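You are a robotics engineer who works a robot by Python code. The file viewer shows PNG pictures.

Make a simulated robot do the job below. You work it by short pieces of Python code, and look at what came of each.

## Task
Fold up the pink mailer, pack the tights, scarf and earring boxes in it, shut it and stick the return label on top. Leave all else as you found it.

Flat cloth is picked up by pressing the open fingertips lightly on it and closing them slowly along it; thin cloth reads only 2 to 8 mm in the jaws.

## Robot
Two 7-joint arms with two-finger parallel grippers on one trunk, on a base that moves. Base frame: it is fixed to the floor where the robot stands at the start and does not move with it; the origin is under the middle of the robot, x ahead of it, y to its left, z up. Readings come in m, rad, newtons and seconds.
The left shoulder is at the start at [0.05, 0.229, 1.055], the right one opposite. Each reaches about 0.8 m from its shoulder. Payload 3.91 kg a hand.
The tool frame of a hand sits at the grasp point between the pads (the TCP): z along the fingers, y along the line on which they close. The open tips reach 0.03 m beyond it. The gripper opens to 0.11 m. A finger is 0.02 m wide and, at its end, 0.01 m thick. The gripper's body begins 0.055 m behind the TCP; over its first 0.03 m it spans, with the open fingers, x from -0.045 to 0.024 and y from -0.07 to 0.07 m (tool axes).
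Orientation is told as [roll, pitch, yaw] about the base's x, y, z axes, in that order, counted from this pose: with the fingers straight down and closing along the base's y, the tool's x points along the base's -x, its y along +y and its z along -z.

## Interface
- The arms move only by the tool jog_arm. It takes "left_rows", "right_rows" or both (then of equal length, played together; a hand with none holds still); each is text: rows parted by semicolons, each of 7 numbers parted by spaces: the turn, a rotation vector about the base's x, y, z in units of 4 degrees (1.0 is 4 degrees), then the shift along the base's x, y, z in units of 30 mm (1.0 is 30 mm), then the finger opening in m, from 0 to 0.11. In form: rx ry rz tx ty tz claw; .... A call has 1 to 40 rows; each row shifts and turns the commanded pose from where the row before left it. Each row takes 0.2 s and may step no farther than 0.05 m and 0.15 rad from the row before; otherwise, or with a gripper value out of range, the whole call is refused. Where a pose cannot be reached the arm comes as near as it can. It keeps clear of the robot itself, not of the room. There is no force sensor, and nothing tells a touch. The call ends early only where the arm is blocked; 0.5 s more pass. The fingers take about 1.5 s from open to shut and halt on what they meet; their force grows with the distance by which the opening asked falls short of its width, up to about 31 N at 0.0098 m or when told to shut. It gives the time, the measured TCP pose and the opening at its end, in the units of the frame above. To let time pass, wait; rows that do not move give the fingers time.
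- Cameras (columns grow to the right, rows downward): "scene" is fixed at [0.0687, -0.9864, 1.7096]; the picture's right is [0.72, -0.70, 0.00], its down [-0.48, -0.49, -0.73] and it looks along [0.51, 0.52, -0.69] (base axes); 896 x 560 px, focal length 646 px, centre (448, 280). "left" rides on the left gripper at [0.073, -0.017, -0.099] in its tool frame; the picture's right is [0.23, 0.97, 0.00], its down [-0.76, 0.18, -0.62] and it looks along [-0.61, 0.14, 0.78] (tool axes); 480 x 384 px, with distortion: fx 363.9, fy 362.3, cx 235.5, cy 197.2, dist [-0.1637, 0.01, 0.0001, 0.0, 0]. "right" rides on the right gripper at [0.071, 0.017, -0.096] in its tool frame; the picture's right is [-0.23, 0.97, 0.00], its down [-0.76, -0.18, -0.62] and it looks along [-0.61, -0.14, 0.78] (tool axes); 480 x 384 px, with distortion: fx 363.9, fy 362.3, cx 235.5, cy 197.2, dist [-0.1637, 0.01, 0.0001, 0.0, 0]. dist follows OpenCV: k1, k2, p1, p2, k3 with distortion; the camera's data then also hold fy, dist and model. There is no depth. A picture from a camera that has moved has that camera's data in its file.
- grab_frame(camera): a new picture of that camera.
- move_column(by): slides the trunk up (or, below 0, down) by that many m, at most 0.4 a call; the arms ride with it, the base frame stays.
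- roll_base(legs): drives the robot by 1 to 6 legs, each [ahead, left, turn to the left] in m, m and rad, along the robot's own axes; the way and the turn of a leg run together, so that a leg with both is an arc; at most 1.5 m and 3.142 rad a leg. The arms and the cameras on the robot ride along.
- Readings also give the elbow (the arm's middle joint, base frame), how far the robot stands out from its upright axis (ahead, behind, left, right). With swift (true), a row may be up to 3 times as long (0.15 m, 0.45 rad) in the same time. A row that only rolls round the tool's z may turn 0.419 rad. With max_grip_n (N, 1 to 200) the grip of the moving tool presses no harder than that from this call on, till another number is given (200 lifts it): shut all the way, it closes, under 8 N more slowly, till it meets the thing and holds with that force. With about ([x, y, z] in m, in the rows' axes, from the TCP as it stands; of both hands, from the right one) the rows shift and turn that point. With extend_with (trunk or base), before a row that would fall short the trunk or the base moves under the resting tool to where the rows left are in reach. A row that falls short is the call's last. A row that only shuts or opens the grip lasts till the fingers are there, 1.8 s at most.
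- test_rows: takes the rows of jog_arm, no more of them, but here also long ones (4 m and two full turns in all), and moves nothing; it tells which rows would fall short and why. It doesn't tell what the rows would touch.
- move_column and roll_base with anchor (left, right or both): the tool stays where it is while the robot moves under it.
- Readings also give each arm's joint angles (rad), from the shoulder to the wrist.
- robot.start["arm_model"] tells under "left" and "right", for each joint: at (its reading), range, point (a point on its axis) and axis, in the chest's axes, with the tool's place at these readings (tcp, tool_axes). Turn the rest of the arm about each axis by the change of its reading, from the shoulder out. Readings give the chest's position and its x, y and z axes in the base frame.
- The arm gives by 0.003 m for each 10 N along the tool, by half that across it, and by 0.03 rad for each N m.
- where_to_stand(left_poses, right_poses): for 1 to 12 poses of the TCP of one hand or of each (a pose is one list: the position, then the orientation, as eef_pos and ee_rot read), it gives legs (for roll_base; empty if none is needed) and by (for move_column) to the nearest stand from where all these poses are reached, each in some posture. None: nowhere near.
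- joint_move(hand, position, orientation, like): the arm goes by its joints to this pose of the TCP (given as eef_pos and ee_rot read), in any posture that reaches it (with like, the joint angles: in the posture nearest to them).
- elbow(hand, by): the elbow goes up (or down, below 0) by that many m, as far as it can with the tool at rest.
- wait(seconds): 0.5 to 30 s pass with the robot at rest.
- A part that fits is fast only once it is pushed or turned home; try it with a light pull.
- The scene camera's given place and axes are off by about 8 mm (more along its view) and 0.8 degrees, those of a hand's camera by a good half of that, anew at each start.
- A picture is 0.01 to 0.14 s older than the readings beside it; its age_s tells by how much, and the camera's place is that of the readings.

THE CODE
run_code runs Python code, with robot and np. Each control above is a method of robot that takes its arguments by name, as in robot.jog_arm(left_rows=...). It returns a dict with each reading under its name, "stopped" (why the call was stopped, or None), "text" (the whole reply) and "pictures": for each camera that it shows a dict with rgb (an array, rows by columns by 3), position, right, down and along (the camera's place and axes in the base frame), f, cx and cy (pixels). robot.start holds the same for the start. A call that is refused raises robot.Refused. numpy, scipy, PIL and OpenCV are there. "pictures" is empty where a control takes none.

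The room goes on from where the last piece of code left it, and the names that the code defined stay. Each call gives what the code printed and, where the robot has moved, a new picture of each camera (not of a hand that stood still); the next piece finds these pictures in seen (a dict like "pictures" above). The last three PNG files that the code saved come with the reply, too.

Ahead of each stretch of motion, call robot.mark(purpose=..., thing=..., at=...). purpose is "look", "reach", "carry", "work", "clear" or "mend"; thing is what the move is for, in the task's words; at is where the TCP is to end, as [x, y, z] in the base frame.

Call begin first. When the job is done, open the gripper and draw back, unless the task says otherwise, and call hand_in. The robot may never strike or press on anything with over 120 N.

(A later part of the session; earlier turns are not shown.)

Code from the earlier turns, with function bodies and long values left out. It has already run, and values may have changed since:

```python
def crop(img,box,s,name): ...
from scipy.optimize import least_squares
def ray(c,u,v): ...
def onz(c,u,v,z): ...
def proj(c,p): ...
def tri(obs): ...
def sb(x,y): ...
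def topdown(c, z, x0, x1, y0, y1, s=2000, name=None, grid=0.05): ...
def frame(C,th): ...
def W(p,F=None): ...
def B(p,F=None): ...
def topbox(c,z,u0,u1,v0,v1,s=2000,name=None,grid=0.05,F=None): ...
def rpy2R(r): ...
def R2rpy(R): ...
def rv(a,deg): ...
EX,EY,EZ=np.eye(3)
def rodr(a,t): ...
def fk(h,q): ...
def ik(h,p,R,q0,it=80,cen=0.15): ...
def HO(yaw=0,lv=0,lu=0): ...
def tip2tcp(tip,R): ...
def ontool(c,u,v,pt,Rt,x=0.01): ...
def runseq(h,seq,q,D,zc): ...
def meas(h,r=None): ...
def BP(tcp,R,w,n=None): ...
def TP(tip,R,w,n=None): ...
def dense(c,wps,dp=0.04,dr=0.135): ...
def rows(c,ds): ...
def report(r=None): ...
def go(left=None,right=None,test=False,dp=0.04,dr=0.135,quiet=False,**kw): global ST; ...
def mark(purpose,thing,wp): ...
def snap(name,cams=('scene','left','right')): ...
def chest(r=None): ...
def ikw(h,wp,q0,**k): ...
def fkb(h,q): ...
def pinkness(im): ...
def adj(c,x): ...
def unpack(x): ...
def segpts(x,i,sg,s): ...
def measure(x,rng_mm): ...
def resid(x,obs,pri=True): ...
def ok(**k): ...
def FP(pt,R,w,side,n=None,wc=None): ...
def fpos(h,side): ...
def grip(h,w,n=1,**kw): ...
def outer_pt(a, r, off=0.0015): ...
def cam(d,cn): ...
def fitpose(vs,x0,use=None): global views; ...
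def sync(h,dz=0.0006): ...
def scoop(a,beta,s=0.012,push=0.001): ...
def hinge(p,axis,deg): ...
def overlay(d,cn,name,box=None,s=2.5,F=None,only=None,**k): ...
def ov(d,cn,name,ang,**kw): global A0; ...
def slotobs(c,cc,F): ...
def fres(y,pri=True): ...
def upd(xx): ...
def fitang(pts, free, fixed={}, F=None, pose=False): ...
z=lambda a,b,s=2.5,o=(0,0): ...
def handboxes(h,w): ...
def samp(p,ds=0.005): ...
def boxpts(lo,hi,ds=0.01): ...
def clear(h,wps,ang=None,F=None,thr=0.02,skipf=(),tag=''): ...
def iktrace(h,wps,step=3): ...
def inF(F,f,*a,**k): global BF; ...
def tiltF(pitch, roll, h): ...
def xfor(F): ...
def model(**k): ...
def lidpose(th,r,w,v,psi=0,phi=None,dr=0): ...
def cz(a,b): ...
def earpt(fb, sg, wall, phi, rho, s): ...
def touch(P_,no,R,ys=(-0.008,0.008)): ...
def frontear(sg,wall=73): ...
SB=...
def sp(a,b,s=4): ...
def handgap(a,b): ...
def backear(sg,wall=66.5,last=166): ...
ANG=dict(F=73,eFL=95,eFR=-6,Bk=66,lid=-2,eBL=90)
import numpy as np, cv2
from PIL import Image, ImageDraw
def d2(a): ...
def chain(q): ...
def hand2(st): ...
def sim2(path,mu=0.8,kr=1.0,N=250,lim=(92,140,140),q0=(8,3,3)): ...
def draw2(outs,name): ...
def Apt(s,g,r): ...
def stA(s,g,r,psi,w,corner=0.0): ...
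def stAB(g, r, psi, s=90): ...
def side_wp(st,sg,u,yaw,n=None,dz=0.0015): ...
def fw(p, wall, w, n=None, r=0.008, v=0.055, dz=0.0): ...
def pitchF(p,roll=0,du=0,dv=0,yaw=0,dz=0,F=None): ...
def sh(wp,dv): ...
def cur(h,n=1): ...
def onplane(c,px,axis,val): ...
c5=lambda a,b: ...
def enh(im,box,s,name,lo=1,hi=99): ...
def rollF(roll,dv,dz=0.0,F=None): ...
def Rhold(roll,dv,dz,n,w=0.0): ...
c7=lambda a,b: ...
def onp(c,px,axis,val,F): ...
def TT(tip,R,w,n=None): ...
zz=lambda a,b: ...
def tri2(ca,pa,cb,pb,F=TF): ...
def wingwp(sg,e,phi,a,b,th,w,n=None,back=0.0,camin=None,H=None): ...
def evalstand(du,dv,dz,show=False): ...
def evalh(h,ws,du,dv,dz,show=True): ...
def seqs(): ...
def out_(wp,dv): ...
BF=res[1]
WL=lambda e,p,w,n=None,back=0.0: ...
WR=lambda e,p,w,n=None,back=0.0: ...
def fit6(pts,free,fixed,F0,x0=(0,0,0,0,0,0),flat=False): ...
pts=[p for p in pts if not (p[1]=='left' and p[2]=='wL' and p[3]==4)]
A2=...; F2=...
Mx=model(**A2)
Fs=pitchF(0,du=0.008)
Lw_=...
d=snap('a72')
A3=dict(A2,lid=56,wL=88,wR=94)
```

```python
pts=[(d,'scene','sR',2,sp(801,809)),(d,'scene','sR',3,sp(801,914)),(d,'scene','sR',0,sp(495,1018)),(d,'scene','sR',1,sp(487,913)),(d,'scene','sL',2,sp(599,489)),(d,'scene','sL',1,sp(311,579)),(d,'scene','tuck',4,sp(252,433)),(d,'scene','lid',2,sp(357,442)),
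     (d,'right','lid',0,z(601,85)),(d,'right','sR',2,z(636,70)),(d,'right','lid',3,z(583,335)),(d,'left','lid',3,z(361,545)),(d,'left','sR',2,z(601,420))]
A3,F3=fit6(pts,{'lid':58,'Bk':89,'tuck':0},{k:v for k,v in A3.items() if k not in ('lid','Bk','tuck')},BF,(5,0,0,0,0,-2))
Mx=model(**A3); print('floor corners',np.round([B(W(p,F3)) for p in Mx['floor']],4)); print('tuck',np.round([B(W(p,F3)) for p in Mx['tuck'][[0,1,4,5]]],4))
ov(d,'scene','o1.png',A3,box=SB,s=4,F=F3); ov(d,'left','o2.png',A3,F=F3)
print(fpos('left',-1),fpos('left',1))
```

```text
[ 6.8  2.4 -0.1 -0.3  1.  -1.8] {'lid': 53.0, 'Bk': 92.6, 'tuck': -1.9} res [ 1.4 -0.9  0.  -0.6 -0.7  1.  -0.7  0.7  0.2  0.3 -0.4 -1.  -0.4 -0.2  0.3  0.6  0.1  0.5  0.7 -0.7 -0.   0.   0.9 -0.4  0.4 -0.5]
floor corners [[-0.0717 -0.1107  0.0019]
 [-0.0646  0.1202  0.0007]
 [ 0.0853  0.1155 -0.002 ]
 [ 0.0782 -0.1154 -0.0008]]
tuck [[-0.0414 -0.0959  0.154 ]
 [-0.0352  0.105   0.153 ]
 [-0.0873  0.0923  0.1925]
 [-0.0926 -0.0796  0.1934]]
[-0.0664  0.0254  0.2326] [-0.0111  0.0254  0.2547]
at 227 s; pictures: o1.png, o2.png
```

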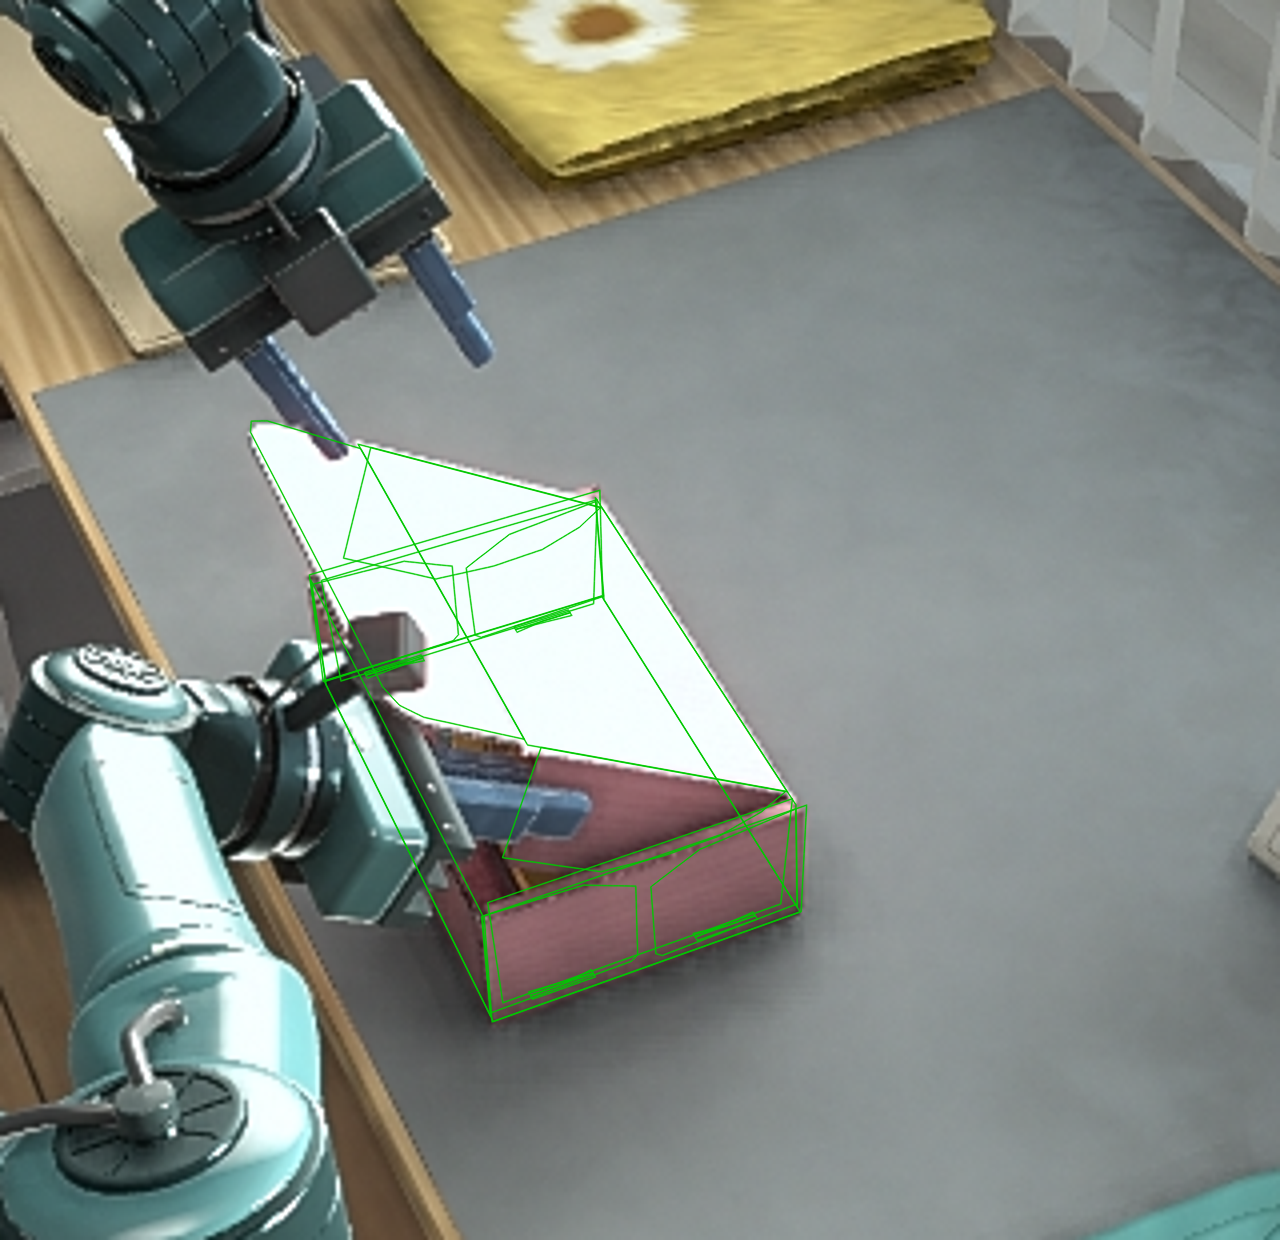

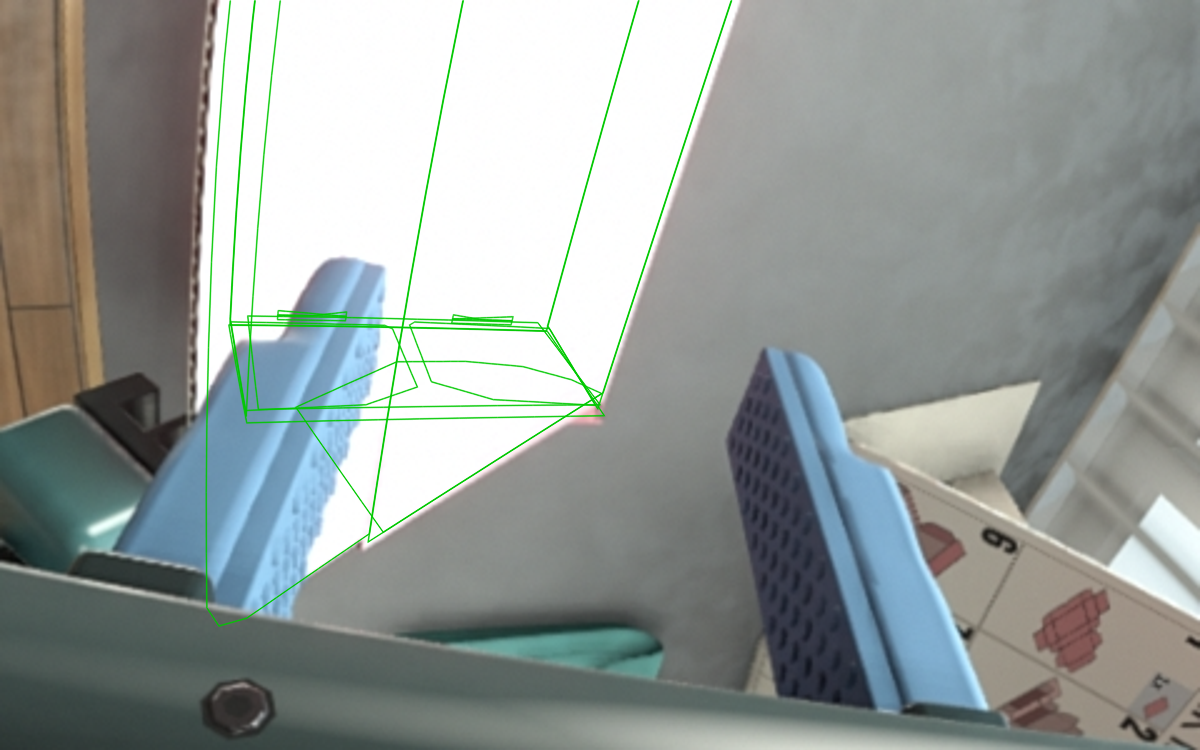

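```python
BF_w=BF
BF=(BF[0]+BF[1]@np.array([0.006,0.002,0]),BF[1]@rv(EZ,-1.8))
HL=np.array([0.075,0,0.071])
def tuckwp(e,tau,r,lu,w,n=None,v=0.012,off=0.0):
    er,dr_=np.radians([e,e-tau]); R=HO(-90,0,lu); y=R[:,1]
    no=np.array([np.sin(dr_),0,np.cos(dr_)]); P=HL+0.145*np.array([-np.cos(er),0,np.sin(er)])+r*np.array([-np.cos(dr_),0,np.sin(dr_)])+(0.00125+off)*no+[0,v,0]
    C=P+0.0035*abs(no@y)*no
    return TP(C+(0.004+w/2)*y,R,w,n)
L1=[sh(tuckwp(39,0,0.052,22,0.06,2),(0.003,0,0))]
WRo=lambda *a,**k: inF(BF_w,WR,*a,**k)
Rw=[cur('right',2),out_(WRo(42,94,0.013,2),-0.002),out_(WRo(42,93,0.018,1,0.02),-0.003),out_(WRo(42,92,0.02,1,0.043),-0.005),
    TP((-0.066,-0.155,0.126),HO(-180,-3,52),0.02,1),TP((-0.045,-0.208,0.12),HO(-180,-5,44),0.03,2),TP((0.05,-0.22,0.105),HO(-180,-8,18),0.06,4),TP((0.112,-0.165,0.075),HO(-180,-10,2),0.09,3),TP((0.112,-0.075,0.052),HO(-180,-10,0),0.11,2),TP((0.094,-0.04,0.043),HO(-180,-10,0),0.11,2)]
A3.update(Bk=90,tuck=0,wR=88,wL=88)
for lid in (55,50):
    clear('right',Rw,dict(A3,lid=lid),thr=0.02); clear('left',L1,dict(A3,lid=lid),thr=0.02)
print([round(float(handgap(L1[-1],w)[0]),3) for w in Rw])
tk=[(39,0,0.052,22),(39,20,0.052,22),(38,40,0.051,22),(38,60,0.05,24),(37,80,0.048,26),(35,96,0.046,28),(31,106,0.044,30),(26,108,0.043,30),(21,104,0.042,30)]
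print([round(float(handgap(tuckwp(*t,0.06),Rw[-1])[0]),3) for t in tk])
for t in tk:
    w=tuckwp(*t,0.06); clear('left',{'ds':[w[:3]]},dict(A3,lid=90-t[0],tuck=t[1]),thr=0.02,tag=str(t))
ok(left=L1,right=Rw,dp=0.046,dr=0.148)
```

```text
right 22 rows; body-tuck -0.002@0, tip+1-wR -0.001@1, fin+1-wR 0.000@0, tip-1-wR -0.000@1, fin-1-wR -0.000@1, fin+1-lid 0.009@21, tip-1-lid 0.009@21, tip+1-Bk 0.009@21, fin+1-Bk 0.009@21, fin+1-eBR 0.009@21, fin+1-sR 0.009@21, tip-1-Bk 0.009@21, fin-1-lid 0.011@21, tip+1-eBR 0.011@21, fin-1-Bk 0.011@21, tip+1-sR 0.012@21, fin+1-iR 0.013@21, tip+1-iR 0.014@21, fin-1-tuck 0.016@3, tip-1-tuck 0.016@4, tip+1-lid 0.016@21, fin+1-tuck 0.018@1
 left 2 rows; tip-1-tuck 0.017@1
 right 22 rows; tip+1-wR -0.001@1, tip-1-wR 0.000@0, fin+1-wR 0.001@0, fin-1-wR 0.001@0, tip+1-Bk 0.009@21, fin+1-Bk 0.009@21, fin+1-eBR 0.009@21, fin+1-sR 0.009@21, tip-1-Bk 0.009@21, tip-1-lid 0.009@21, fin+1-lid 0.009@21, tip+1-eBR 0.011@21, fin-1-Bk 0.011@21, fin-1-lid 0.011@21, tip+1-sR 0.012@21, fin+1-iR 0.013@21, tip+1-iR 0.014@21, body-tuck 0.015@0, tip+1-lid 0.016@21, body-lid 0.019@21, body-wR 0.019@21
 left 2 rows; tip-1-tuck 0.000@1, fin-1-tuck 0.013@1
[0.036, 0.038, 0.038, 0.04, 0.071, 0.119, 0.149, 0.138, 0.081, 0.057]
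[0.06, 0.068, 0.073, 0.069, 0.062, 0.054, 0.051, 0.053, 0.059]
(39, 0, 0.052, 22) left 1 rows; tip-1-tuck 0.001@0, fin-1-tuck 0.016@0
(39, 20, 0.052, 22) left 1 rows; tip-1-tuck 0.002@0, fin-1-tuck 0.019@0
(38, 40, 0.051, 22) left 1 rows; tip-1-tuck 0.001@0
(38, 60, 0.05, 24) left 1 rows; tip-1-tuck 0.001@0, tip+1-lid 0.014@0, tip+1-tuck 0.014@0
(37, 80, 0.048, 26) left 1 rows; tip-1-tuck 0.001@0, tip+1-lid 0.012@0, tip+1-tuck 0.017@0
(35, 96, 0.046, 28) left 1 rows; tip-1-tuck 0.001@0, tip+1-lid 0.012@0
(31, 106, 0.044, 30) left 1 rows; tip-1-tuck 0.001@0, tip+1-lid 0.013@0, fin-1-tuck 0.019@0
(26, 108, 0.043, 30) left 1 rows; tip-1-tuck 0.001@0, tip+1-lid 0.012@0, fin-1-tuck 0.017@0
(21, 104, 0.042, 30) left 1 rows; tip-1-tuck 0.001@0, tip+1-lid 0.010@0, tip-1-F 0.010@0, fin-1-tuck 0.016@0
21 rows: every row is in reach
at 227 s; pictures: scene
```

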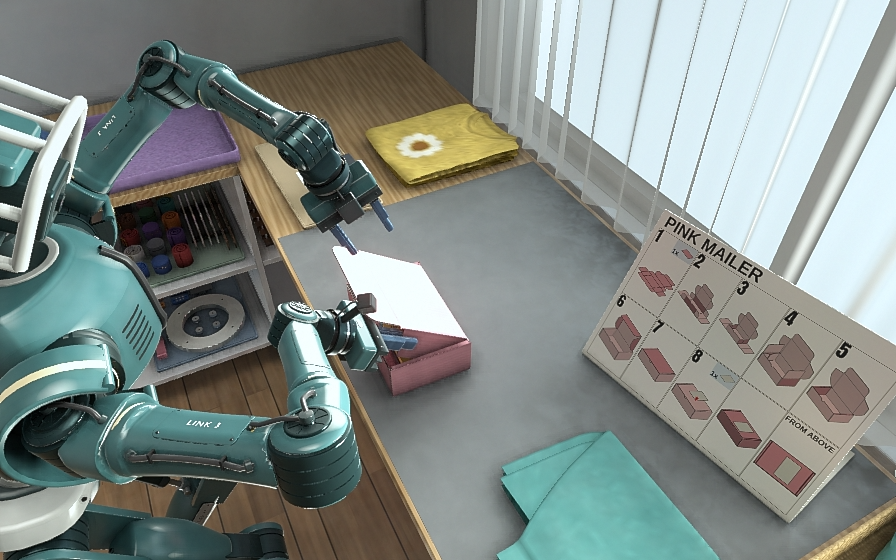

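```python
mark("reach","pink mailer: behind the box, to hold it while the flap is tucked",Rw[7])
go(left=L1,right=Rw[:8],dp=0.046,dr=0.148)
d=snap('a73')
A3.update(lid=52)
ov(d,'scene','o1.png',A3,box=SB,s=4); ov(d,'left','o2.png',A3); ov(d,'right','o3.png',A3)
```

```text
left  tcp [-0.0536  0.01    0.24  ] tip [-0.0425  0.0101  0.2122] w 0.0595 dev mm [-1.5 -2.   1.2] deg [0.1 0.1 0.1] q [ 2.2   0.08 -1.9   1.46  1.87 -1.28 -0.32]
right tcp [ 0.11   -0.1721  0.1036] tip [ 0.1109 -0.1668  0.0741] w 0.0907 dev mm [-1.  -1.9 -0.9] deg [ 0.1  0.2 -0. ] q [ 1.71  0.37 -1.91  0.67 -1.1   1.41  0.29]
t 230.7 chest z 1.0532 stopped None
at 231 s; pictures: scene, right, left, o1.png, o2.png, o3.png
```

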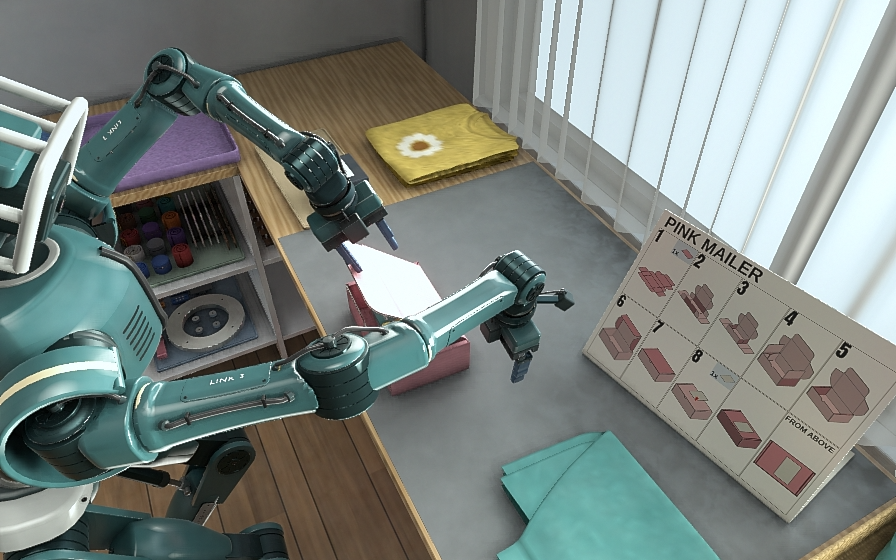

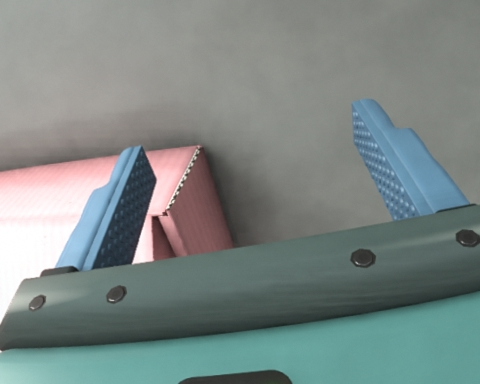

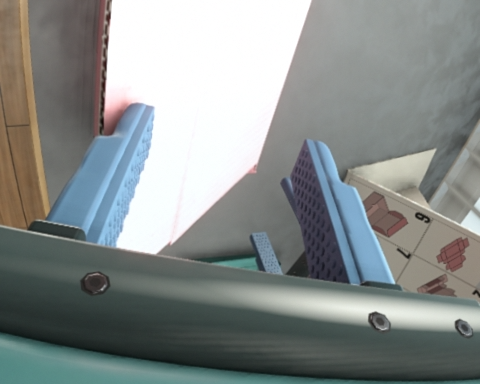

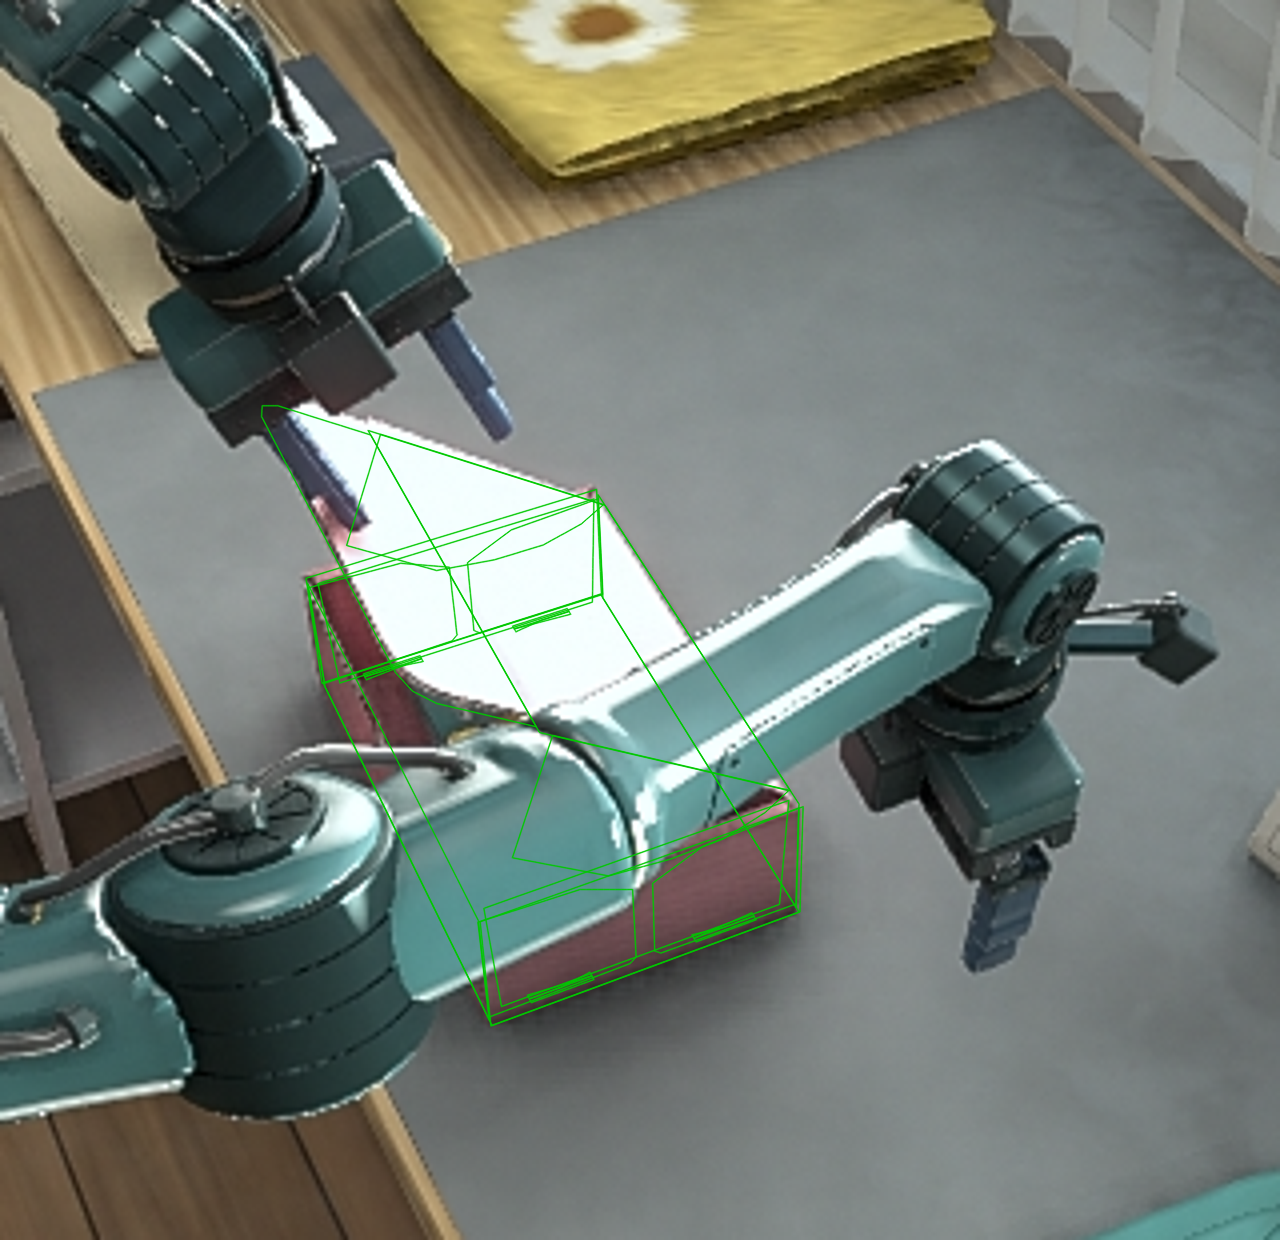

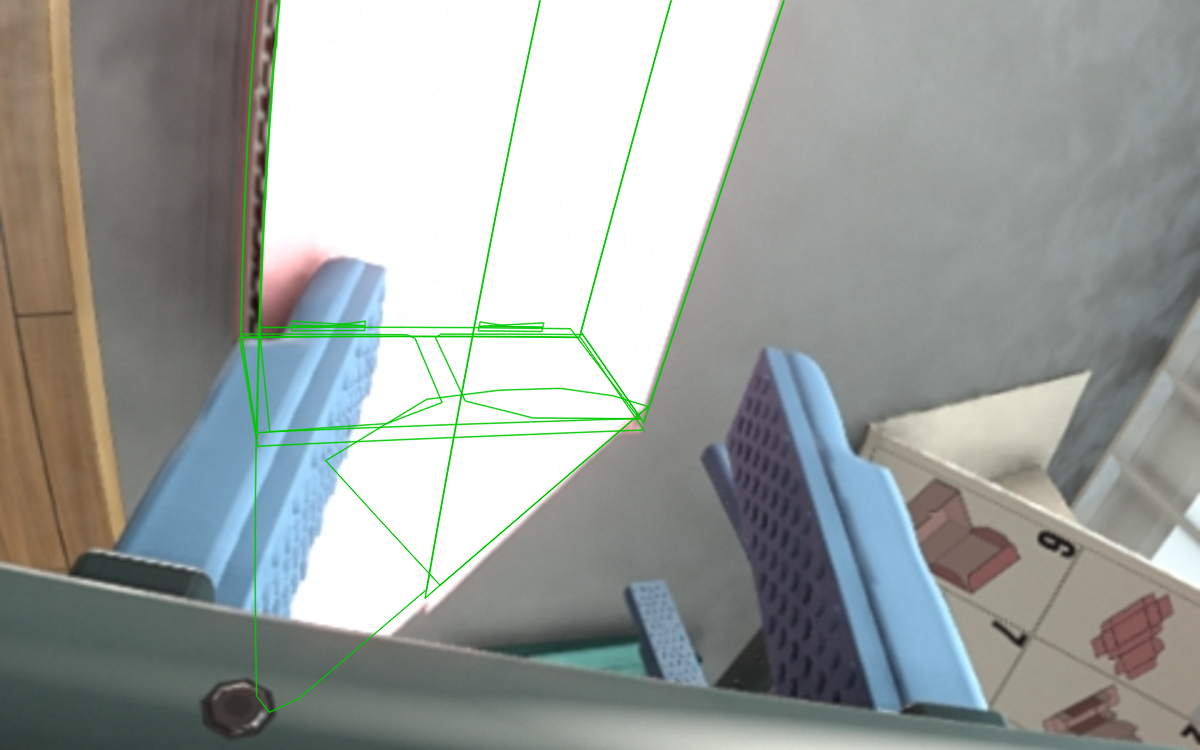

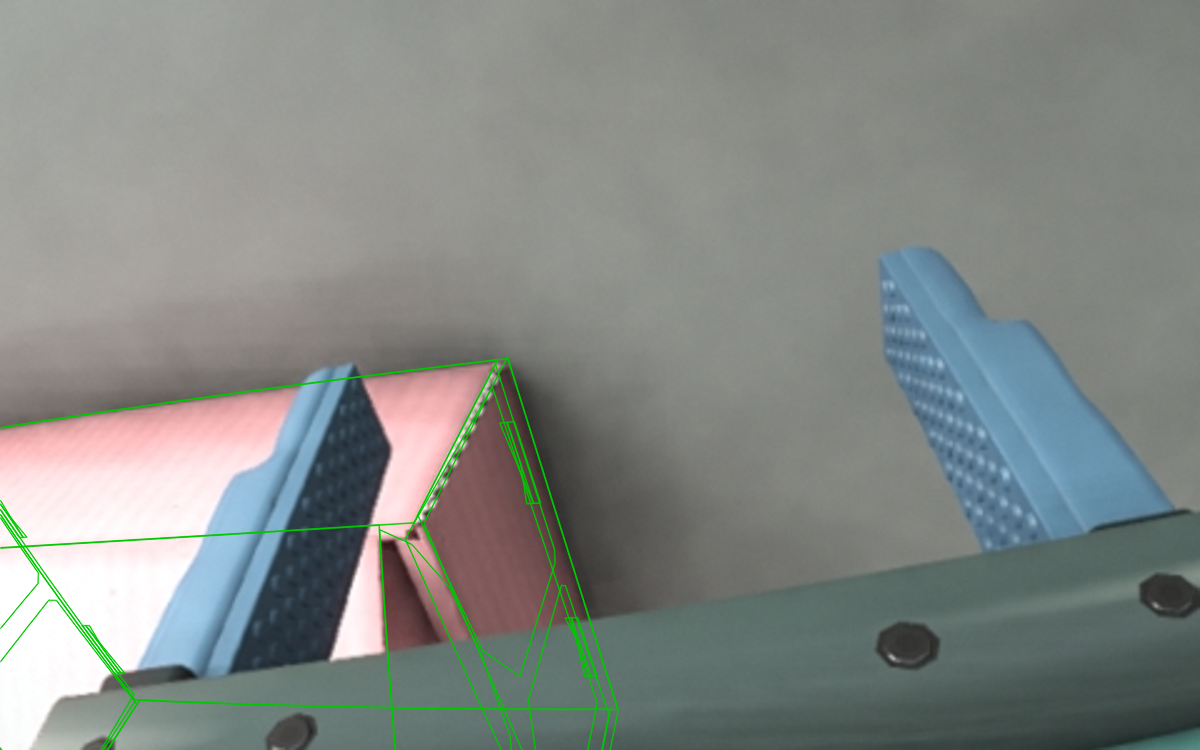

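```python
R2=[TP((0.108,-0.085,0.053),HO(-180,-10,0),0.11,2),TP((0.097,-0.046,0.044),HO(-180,-10,0),0.11,1),TP((0.0875,-0.04,0.043),HO(-180,-10,0),0.11,1)]
tw=lambda e,tau,r,lu,w,n=1: sh(tuckwp(e,tau,r,lu,w,n),(0.0015,0.002,-0.001))
L2=[cur('left',3)]+[tw(39.5,15,0.052,22,0.06),tw(39.5,30,0.052,22,0.06),tw(39,45,0.051,22,0.06),tw(38.5,60,0.05,24,0.06)]
if ok(left=L2,right=R2,dp=0.046):
    mark("work","pink mailer: bend the tuck flap",L2[-1])
    go(left=L2,right=R2,dp=0.046)
d=snap('a74')
A3.update(lid=51,tuck=60,Bk=90.5)
ov(d,'scene','o1.png',A3,box=SB,s=4); ov(d,'left','o2.png',A3)
```

```text
7 rows: every row is in reach
left  tcp [-0.0658  0.0137  0.1839] tip [-0.0537  0.0137  0.1565] w 0.0599 dev mm [-0.7 -0.3 -0.5] deg [-0.1  0.2  0.1] q [ 2.16  0.1  -1.98  1.62  1.74 -1.16 -0.17]
right tcp [ 0.0845 -0.0472  0.0731] tip [ 0.0846 -0.042   0.0436] w 0.1099 dev mm [-3.  -2.   0.6] deg [-0.  -0.3  0.2] q [ 1.68  0.18 -1.95  0.74 -1.08  1.32  0.53]
t 232.7 chest z 1.0533 stopped None
at 233 s; pictures: scene, right, left, o1.png, o2.png
```

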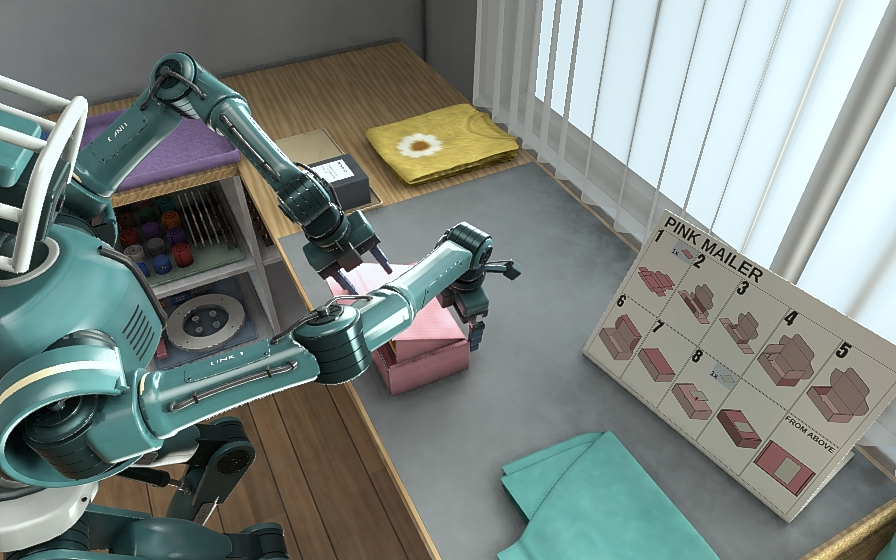

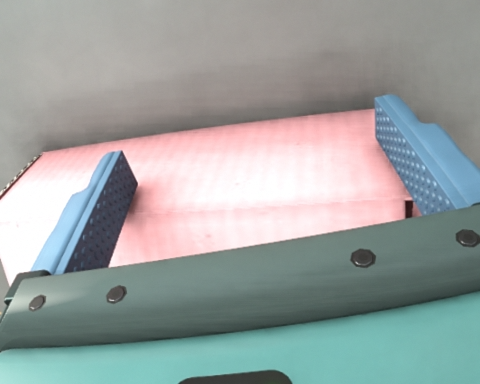

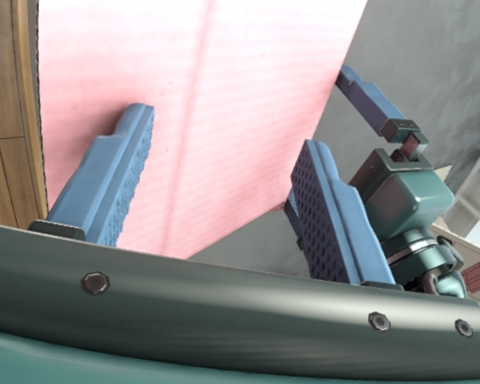

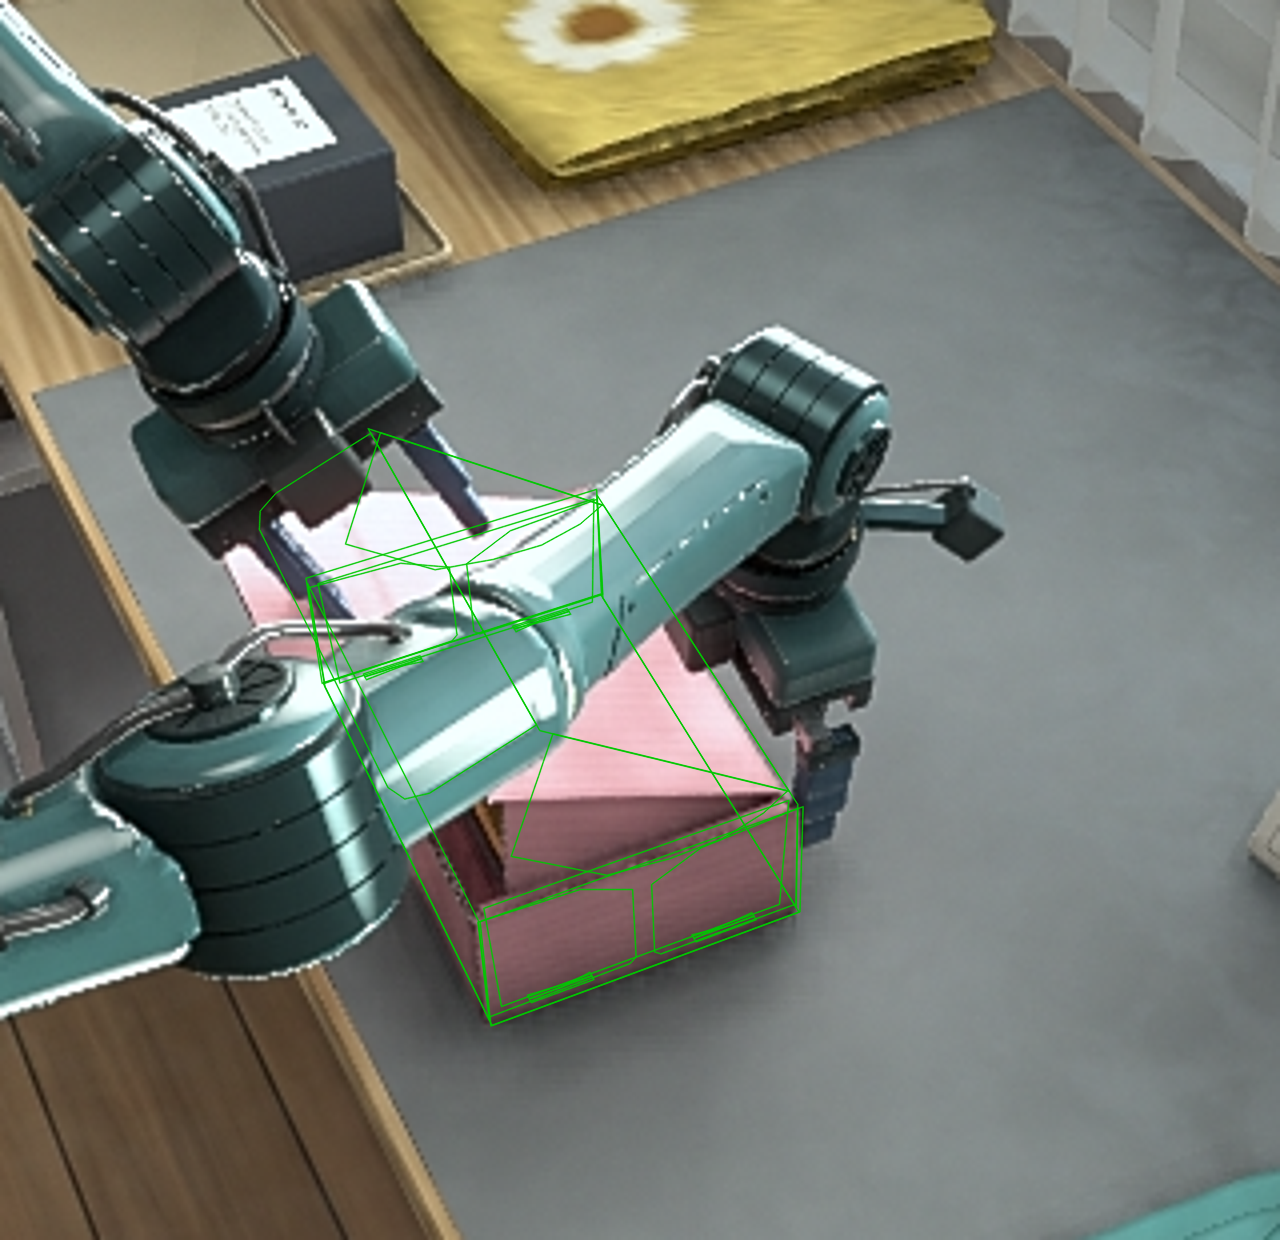

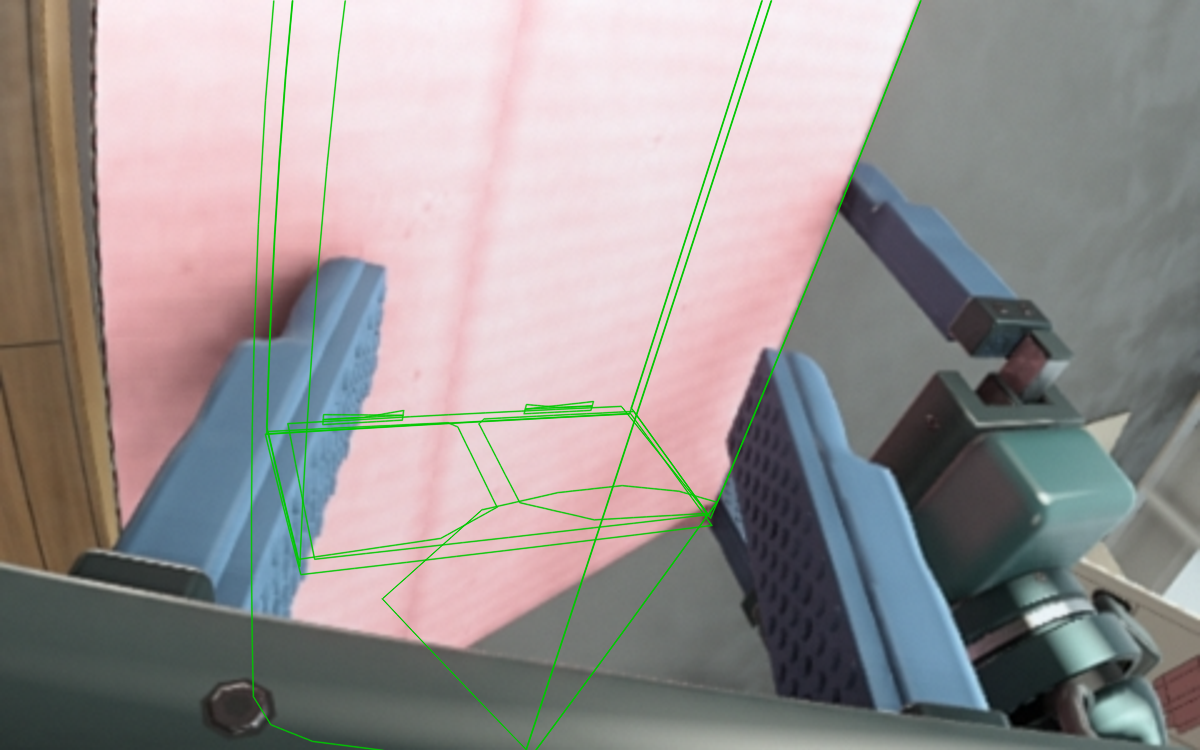

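```python
pts=[(d,'scene','sR',2,sp(797,806)),(d,'scene','sR',3,sp(797,910)),(d,'scene','sR',0,sp(490,1020)),(d,'scene','sR',1,sp(481,913)),(d,'scene','wR',6,sp(503,801)),(d,'scene','tuck',4,sp(224,556)),(d,'left','lid',0,z(704,513)),(d,'right','lid',0,(406,201)),(d,'right','sL',3,(43,153))]
A4,F4=fit6(pts,{'lid':66,'Bk':90,'tuck':10},{k:v for k,v in A3.items() if k not in ('lid','Bk','tuck')},BF,flat=True)
cl=cam(d,'left')
for e in (21,23,25,27):
    crease=HL+0.145*np.array([-np.cos(np.radians(e)),0,np.sin(np.radians(e))])
    print(e,np.round(crease,4),np.round(onp(cl,zz(480,230),2,crease[2]+0.001,BF),4),np.round(onp(cl,zz(420,560),2,crease[2]+0.001,BF),4))
for zt in (0.135,0.14,0.145,0.15): print(np.round(onp(cl,zz(99,250),2,zt,BF),4))
print(fpos('left',-1),fpos('left',1), B(F4[0]))
ov(d,'left','o2.png',A4,F=F4); ov(d,'scene','o1.png',A4,box=SB,s=4,F=F4)
```

```text
[ 0.3  2.5 -0.   0.  -0.  -0.3] {'lid': 63.4, 'Bk': 93.3, 'tuck': 23.1} res [ 0.8 -0.5  0.1 -0.3 -0.6  0.3 -1.1  1.   0.  -0.6 -5.4  0.2  0.8 -1.9  1.1 -0.4 -0.6 -1.3]
21 [-0.0604  0.      0.123 ] [-0.0582  0.0224  0.124 ] [-0.0586 -0.0616  0.124 ]
23 [-0.0585  0.      0.1277] [-0.0601  0.0246  0.1287] [-0.0605 -0.0568  0.1287]
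25 [-0.0564  0.      0.1323] [-0.062   0.0267  0.1333] [-0.0624 -0.052   0.1333]
27 [-0.0542  0.      0.1368] [-0.0639  0.0288  0.1378] [-0.0643 -0.0473  0.1378]
[-0.1228  0.0233  0.135 ]
[-0.1226  0.0258  0.14  ]
[-0.1225  0.0282  0.145 ]
[-0.1223  0.0306  0.15  ]
[-0.0812  0.0136  0.1444] [-0.0263  0.0137  0.1686] [0.0003 0.0025 0.    ]
at 233 s; pictures: o2.png, o1.png
```

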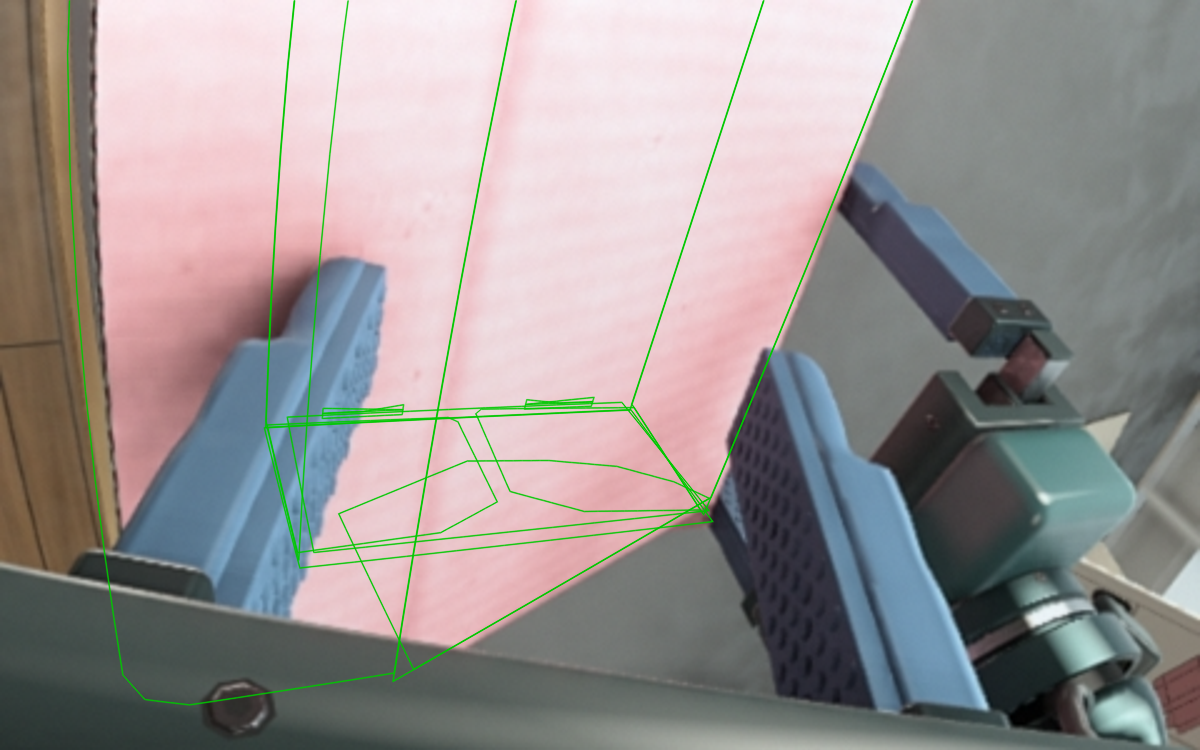

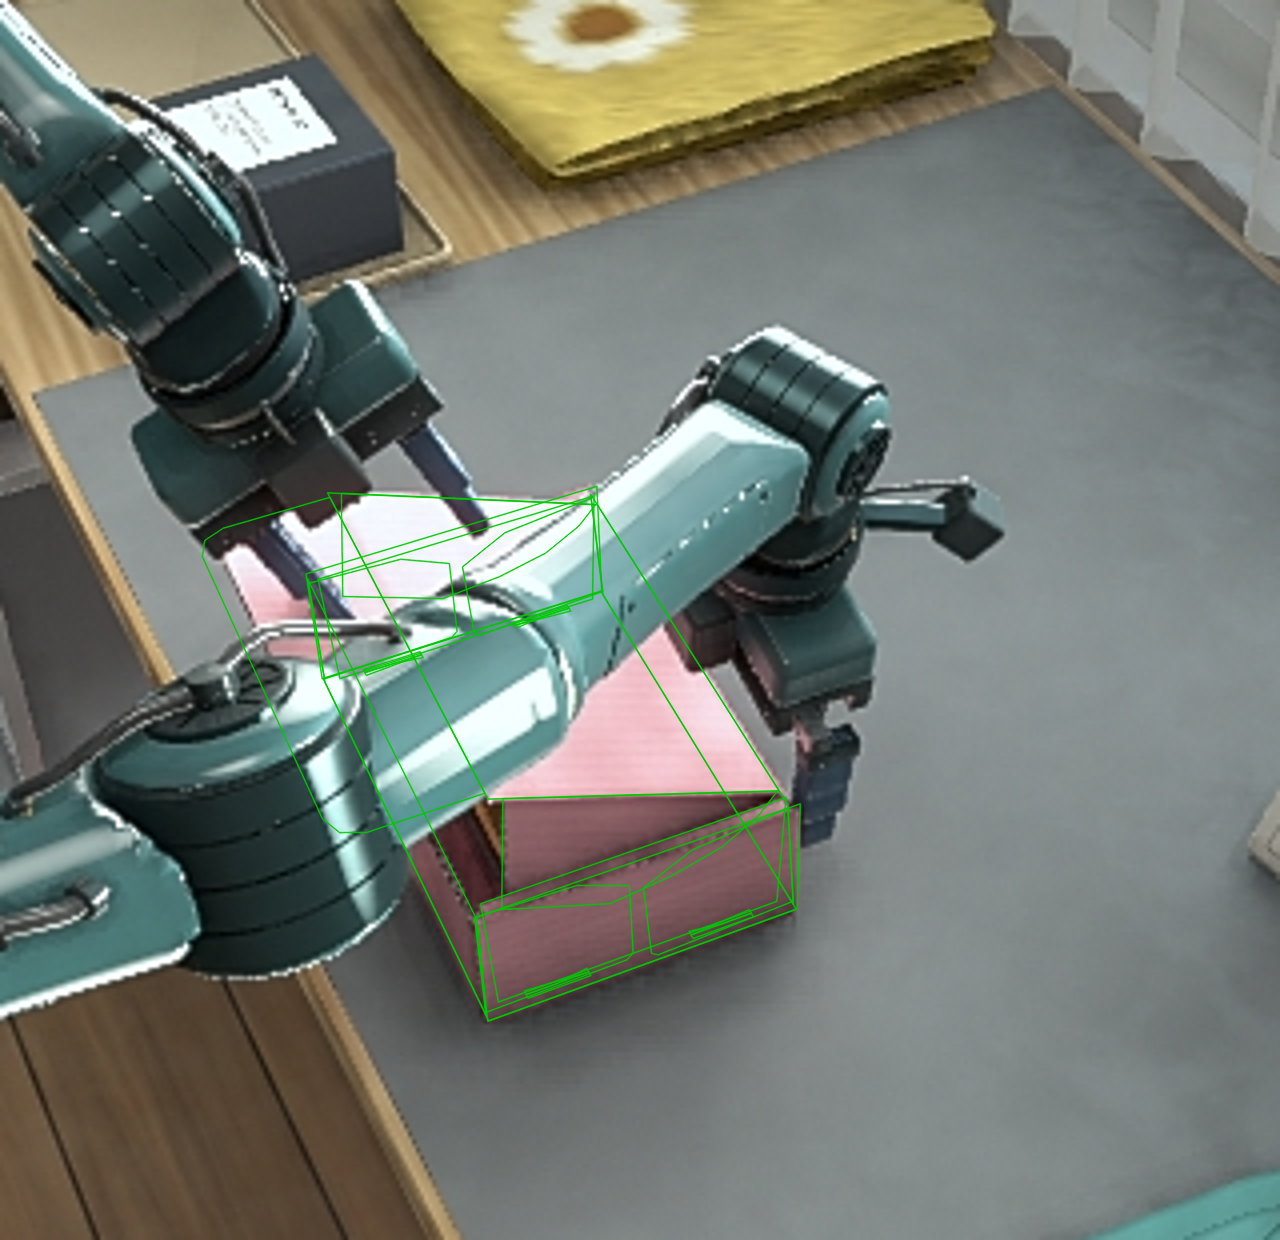

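```python
import inspect
d=snap('resume')
report()
Image.fromarray(d['scene']['rgb']).save('s.png')
Image.fromarray(d['left']['rgb']).resize((960,768),Image.BICUBIC).save('l.png')
print(SB)
enh(d['scene']['rgb'],SB,4,'z.png')
print(fpos('left',-1),fpos('left',1))
```

```text
left  tcp [-0.0658  0.0137  0.1839] tip [-0.0537  0.0137  0.1565] w 0.0599 dev mm [-0.7 -0.3 -0.5] deg [-0.1  0.2  0.1] q [ 2.16  0.1  -1.98  1.62  1.74 -1.16 -0.17]
right tcp [ 0.0845 -0.0472  0.0731] tip [ 0.0846 -0.042   0.0436] w 0.1099 dev mm [-3.  -2.   0.6] deg [-0.  -0.3  0.2] q [ 1.68  0.18 -1.95  0.74 -1.08  1.32  0.53]
t 232.7 chest z 1.0533 stopped None
(270, 140, 590, 450)
[-0.0812  0.0136  0.1444] [-0.0263  0.0137  0.1686]
at 233 s; pictures: s.png, l.png, z.png
```

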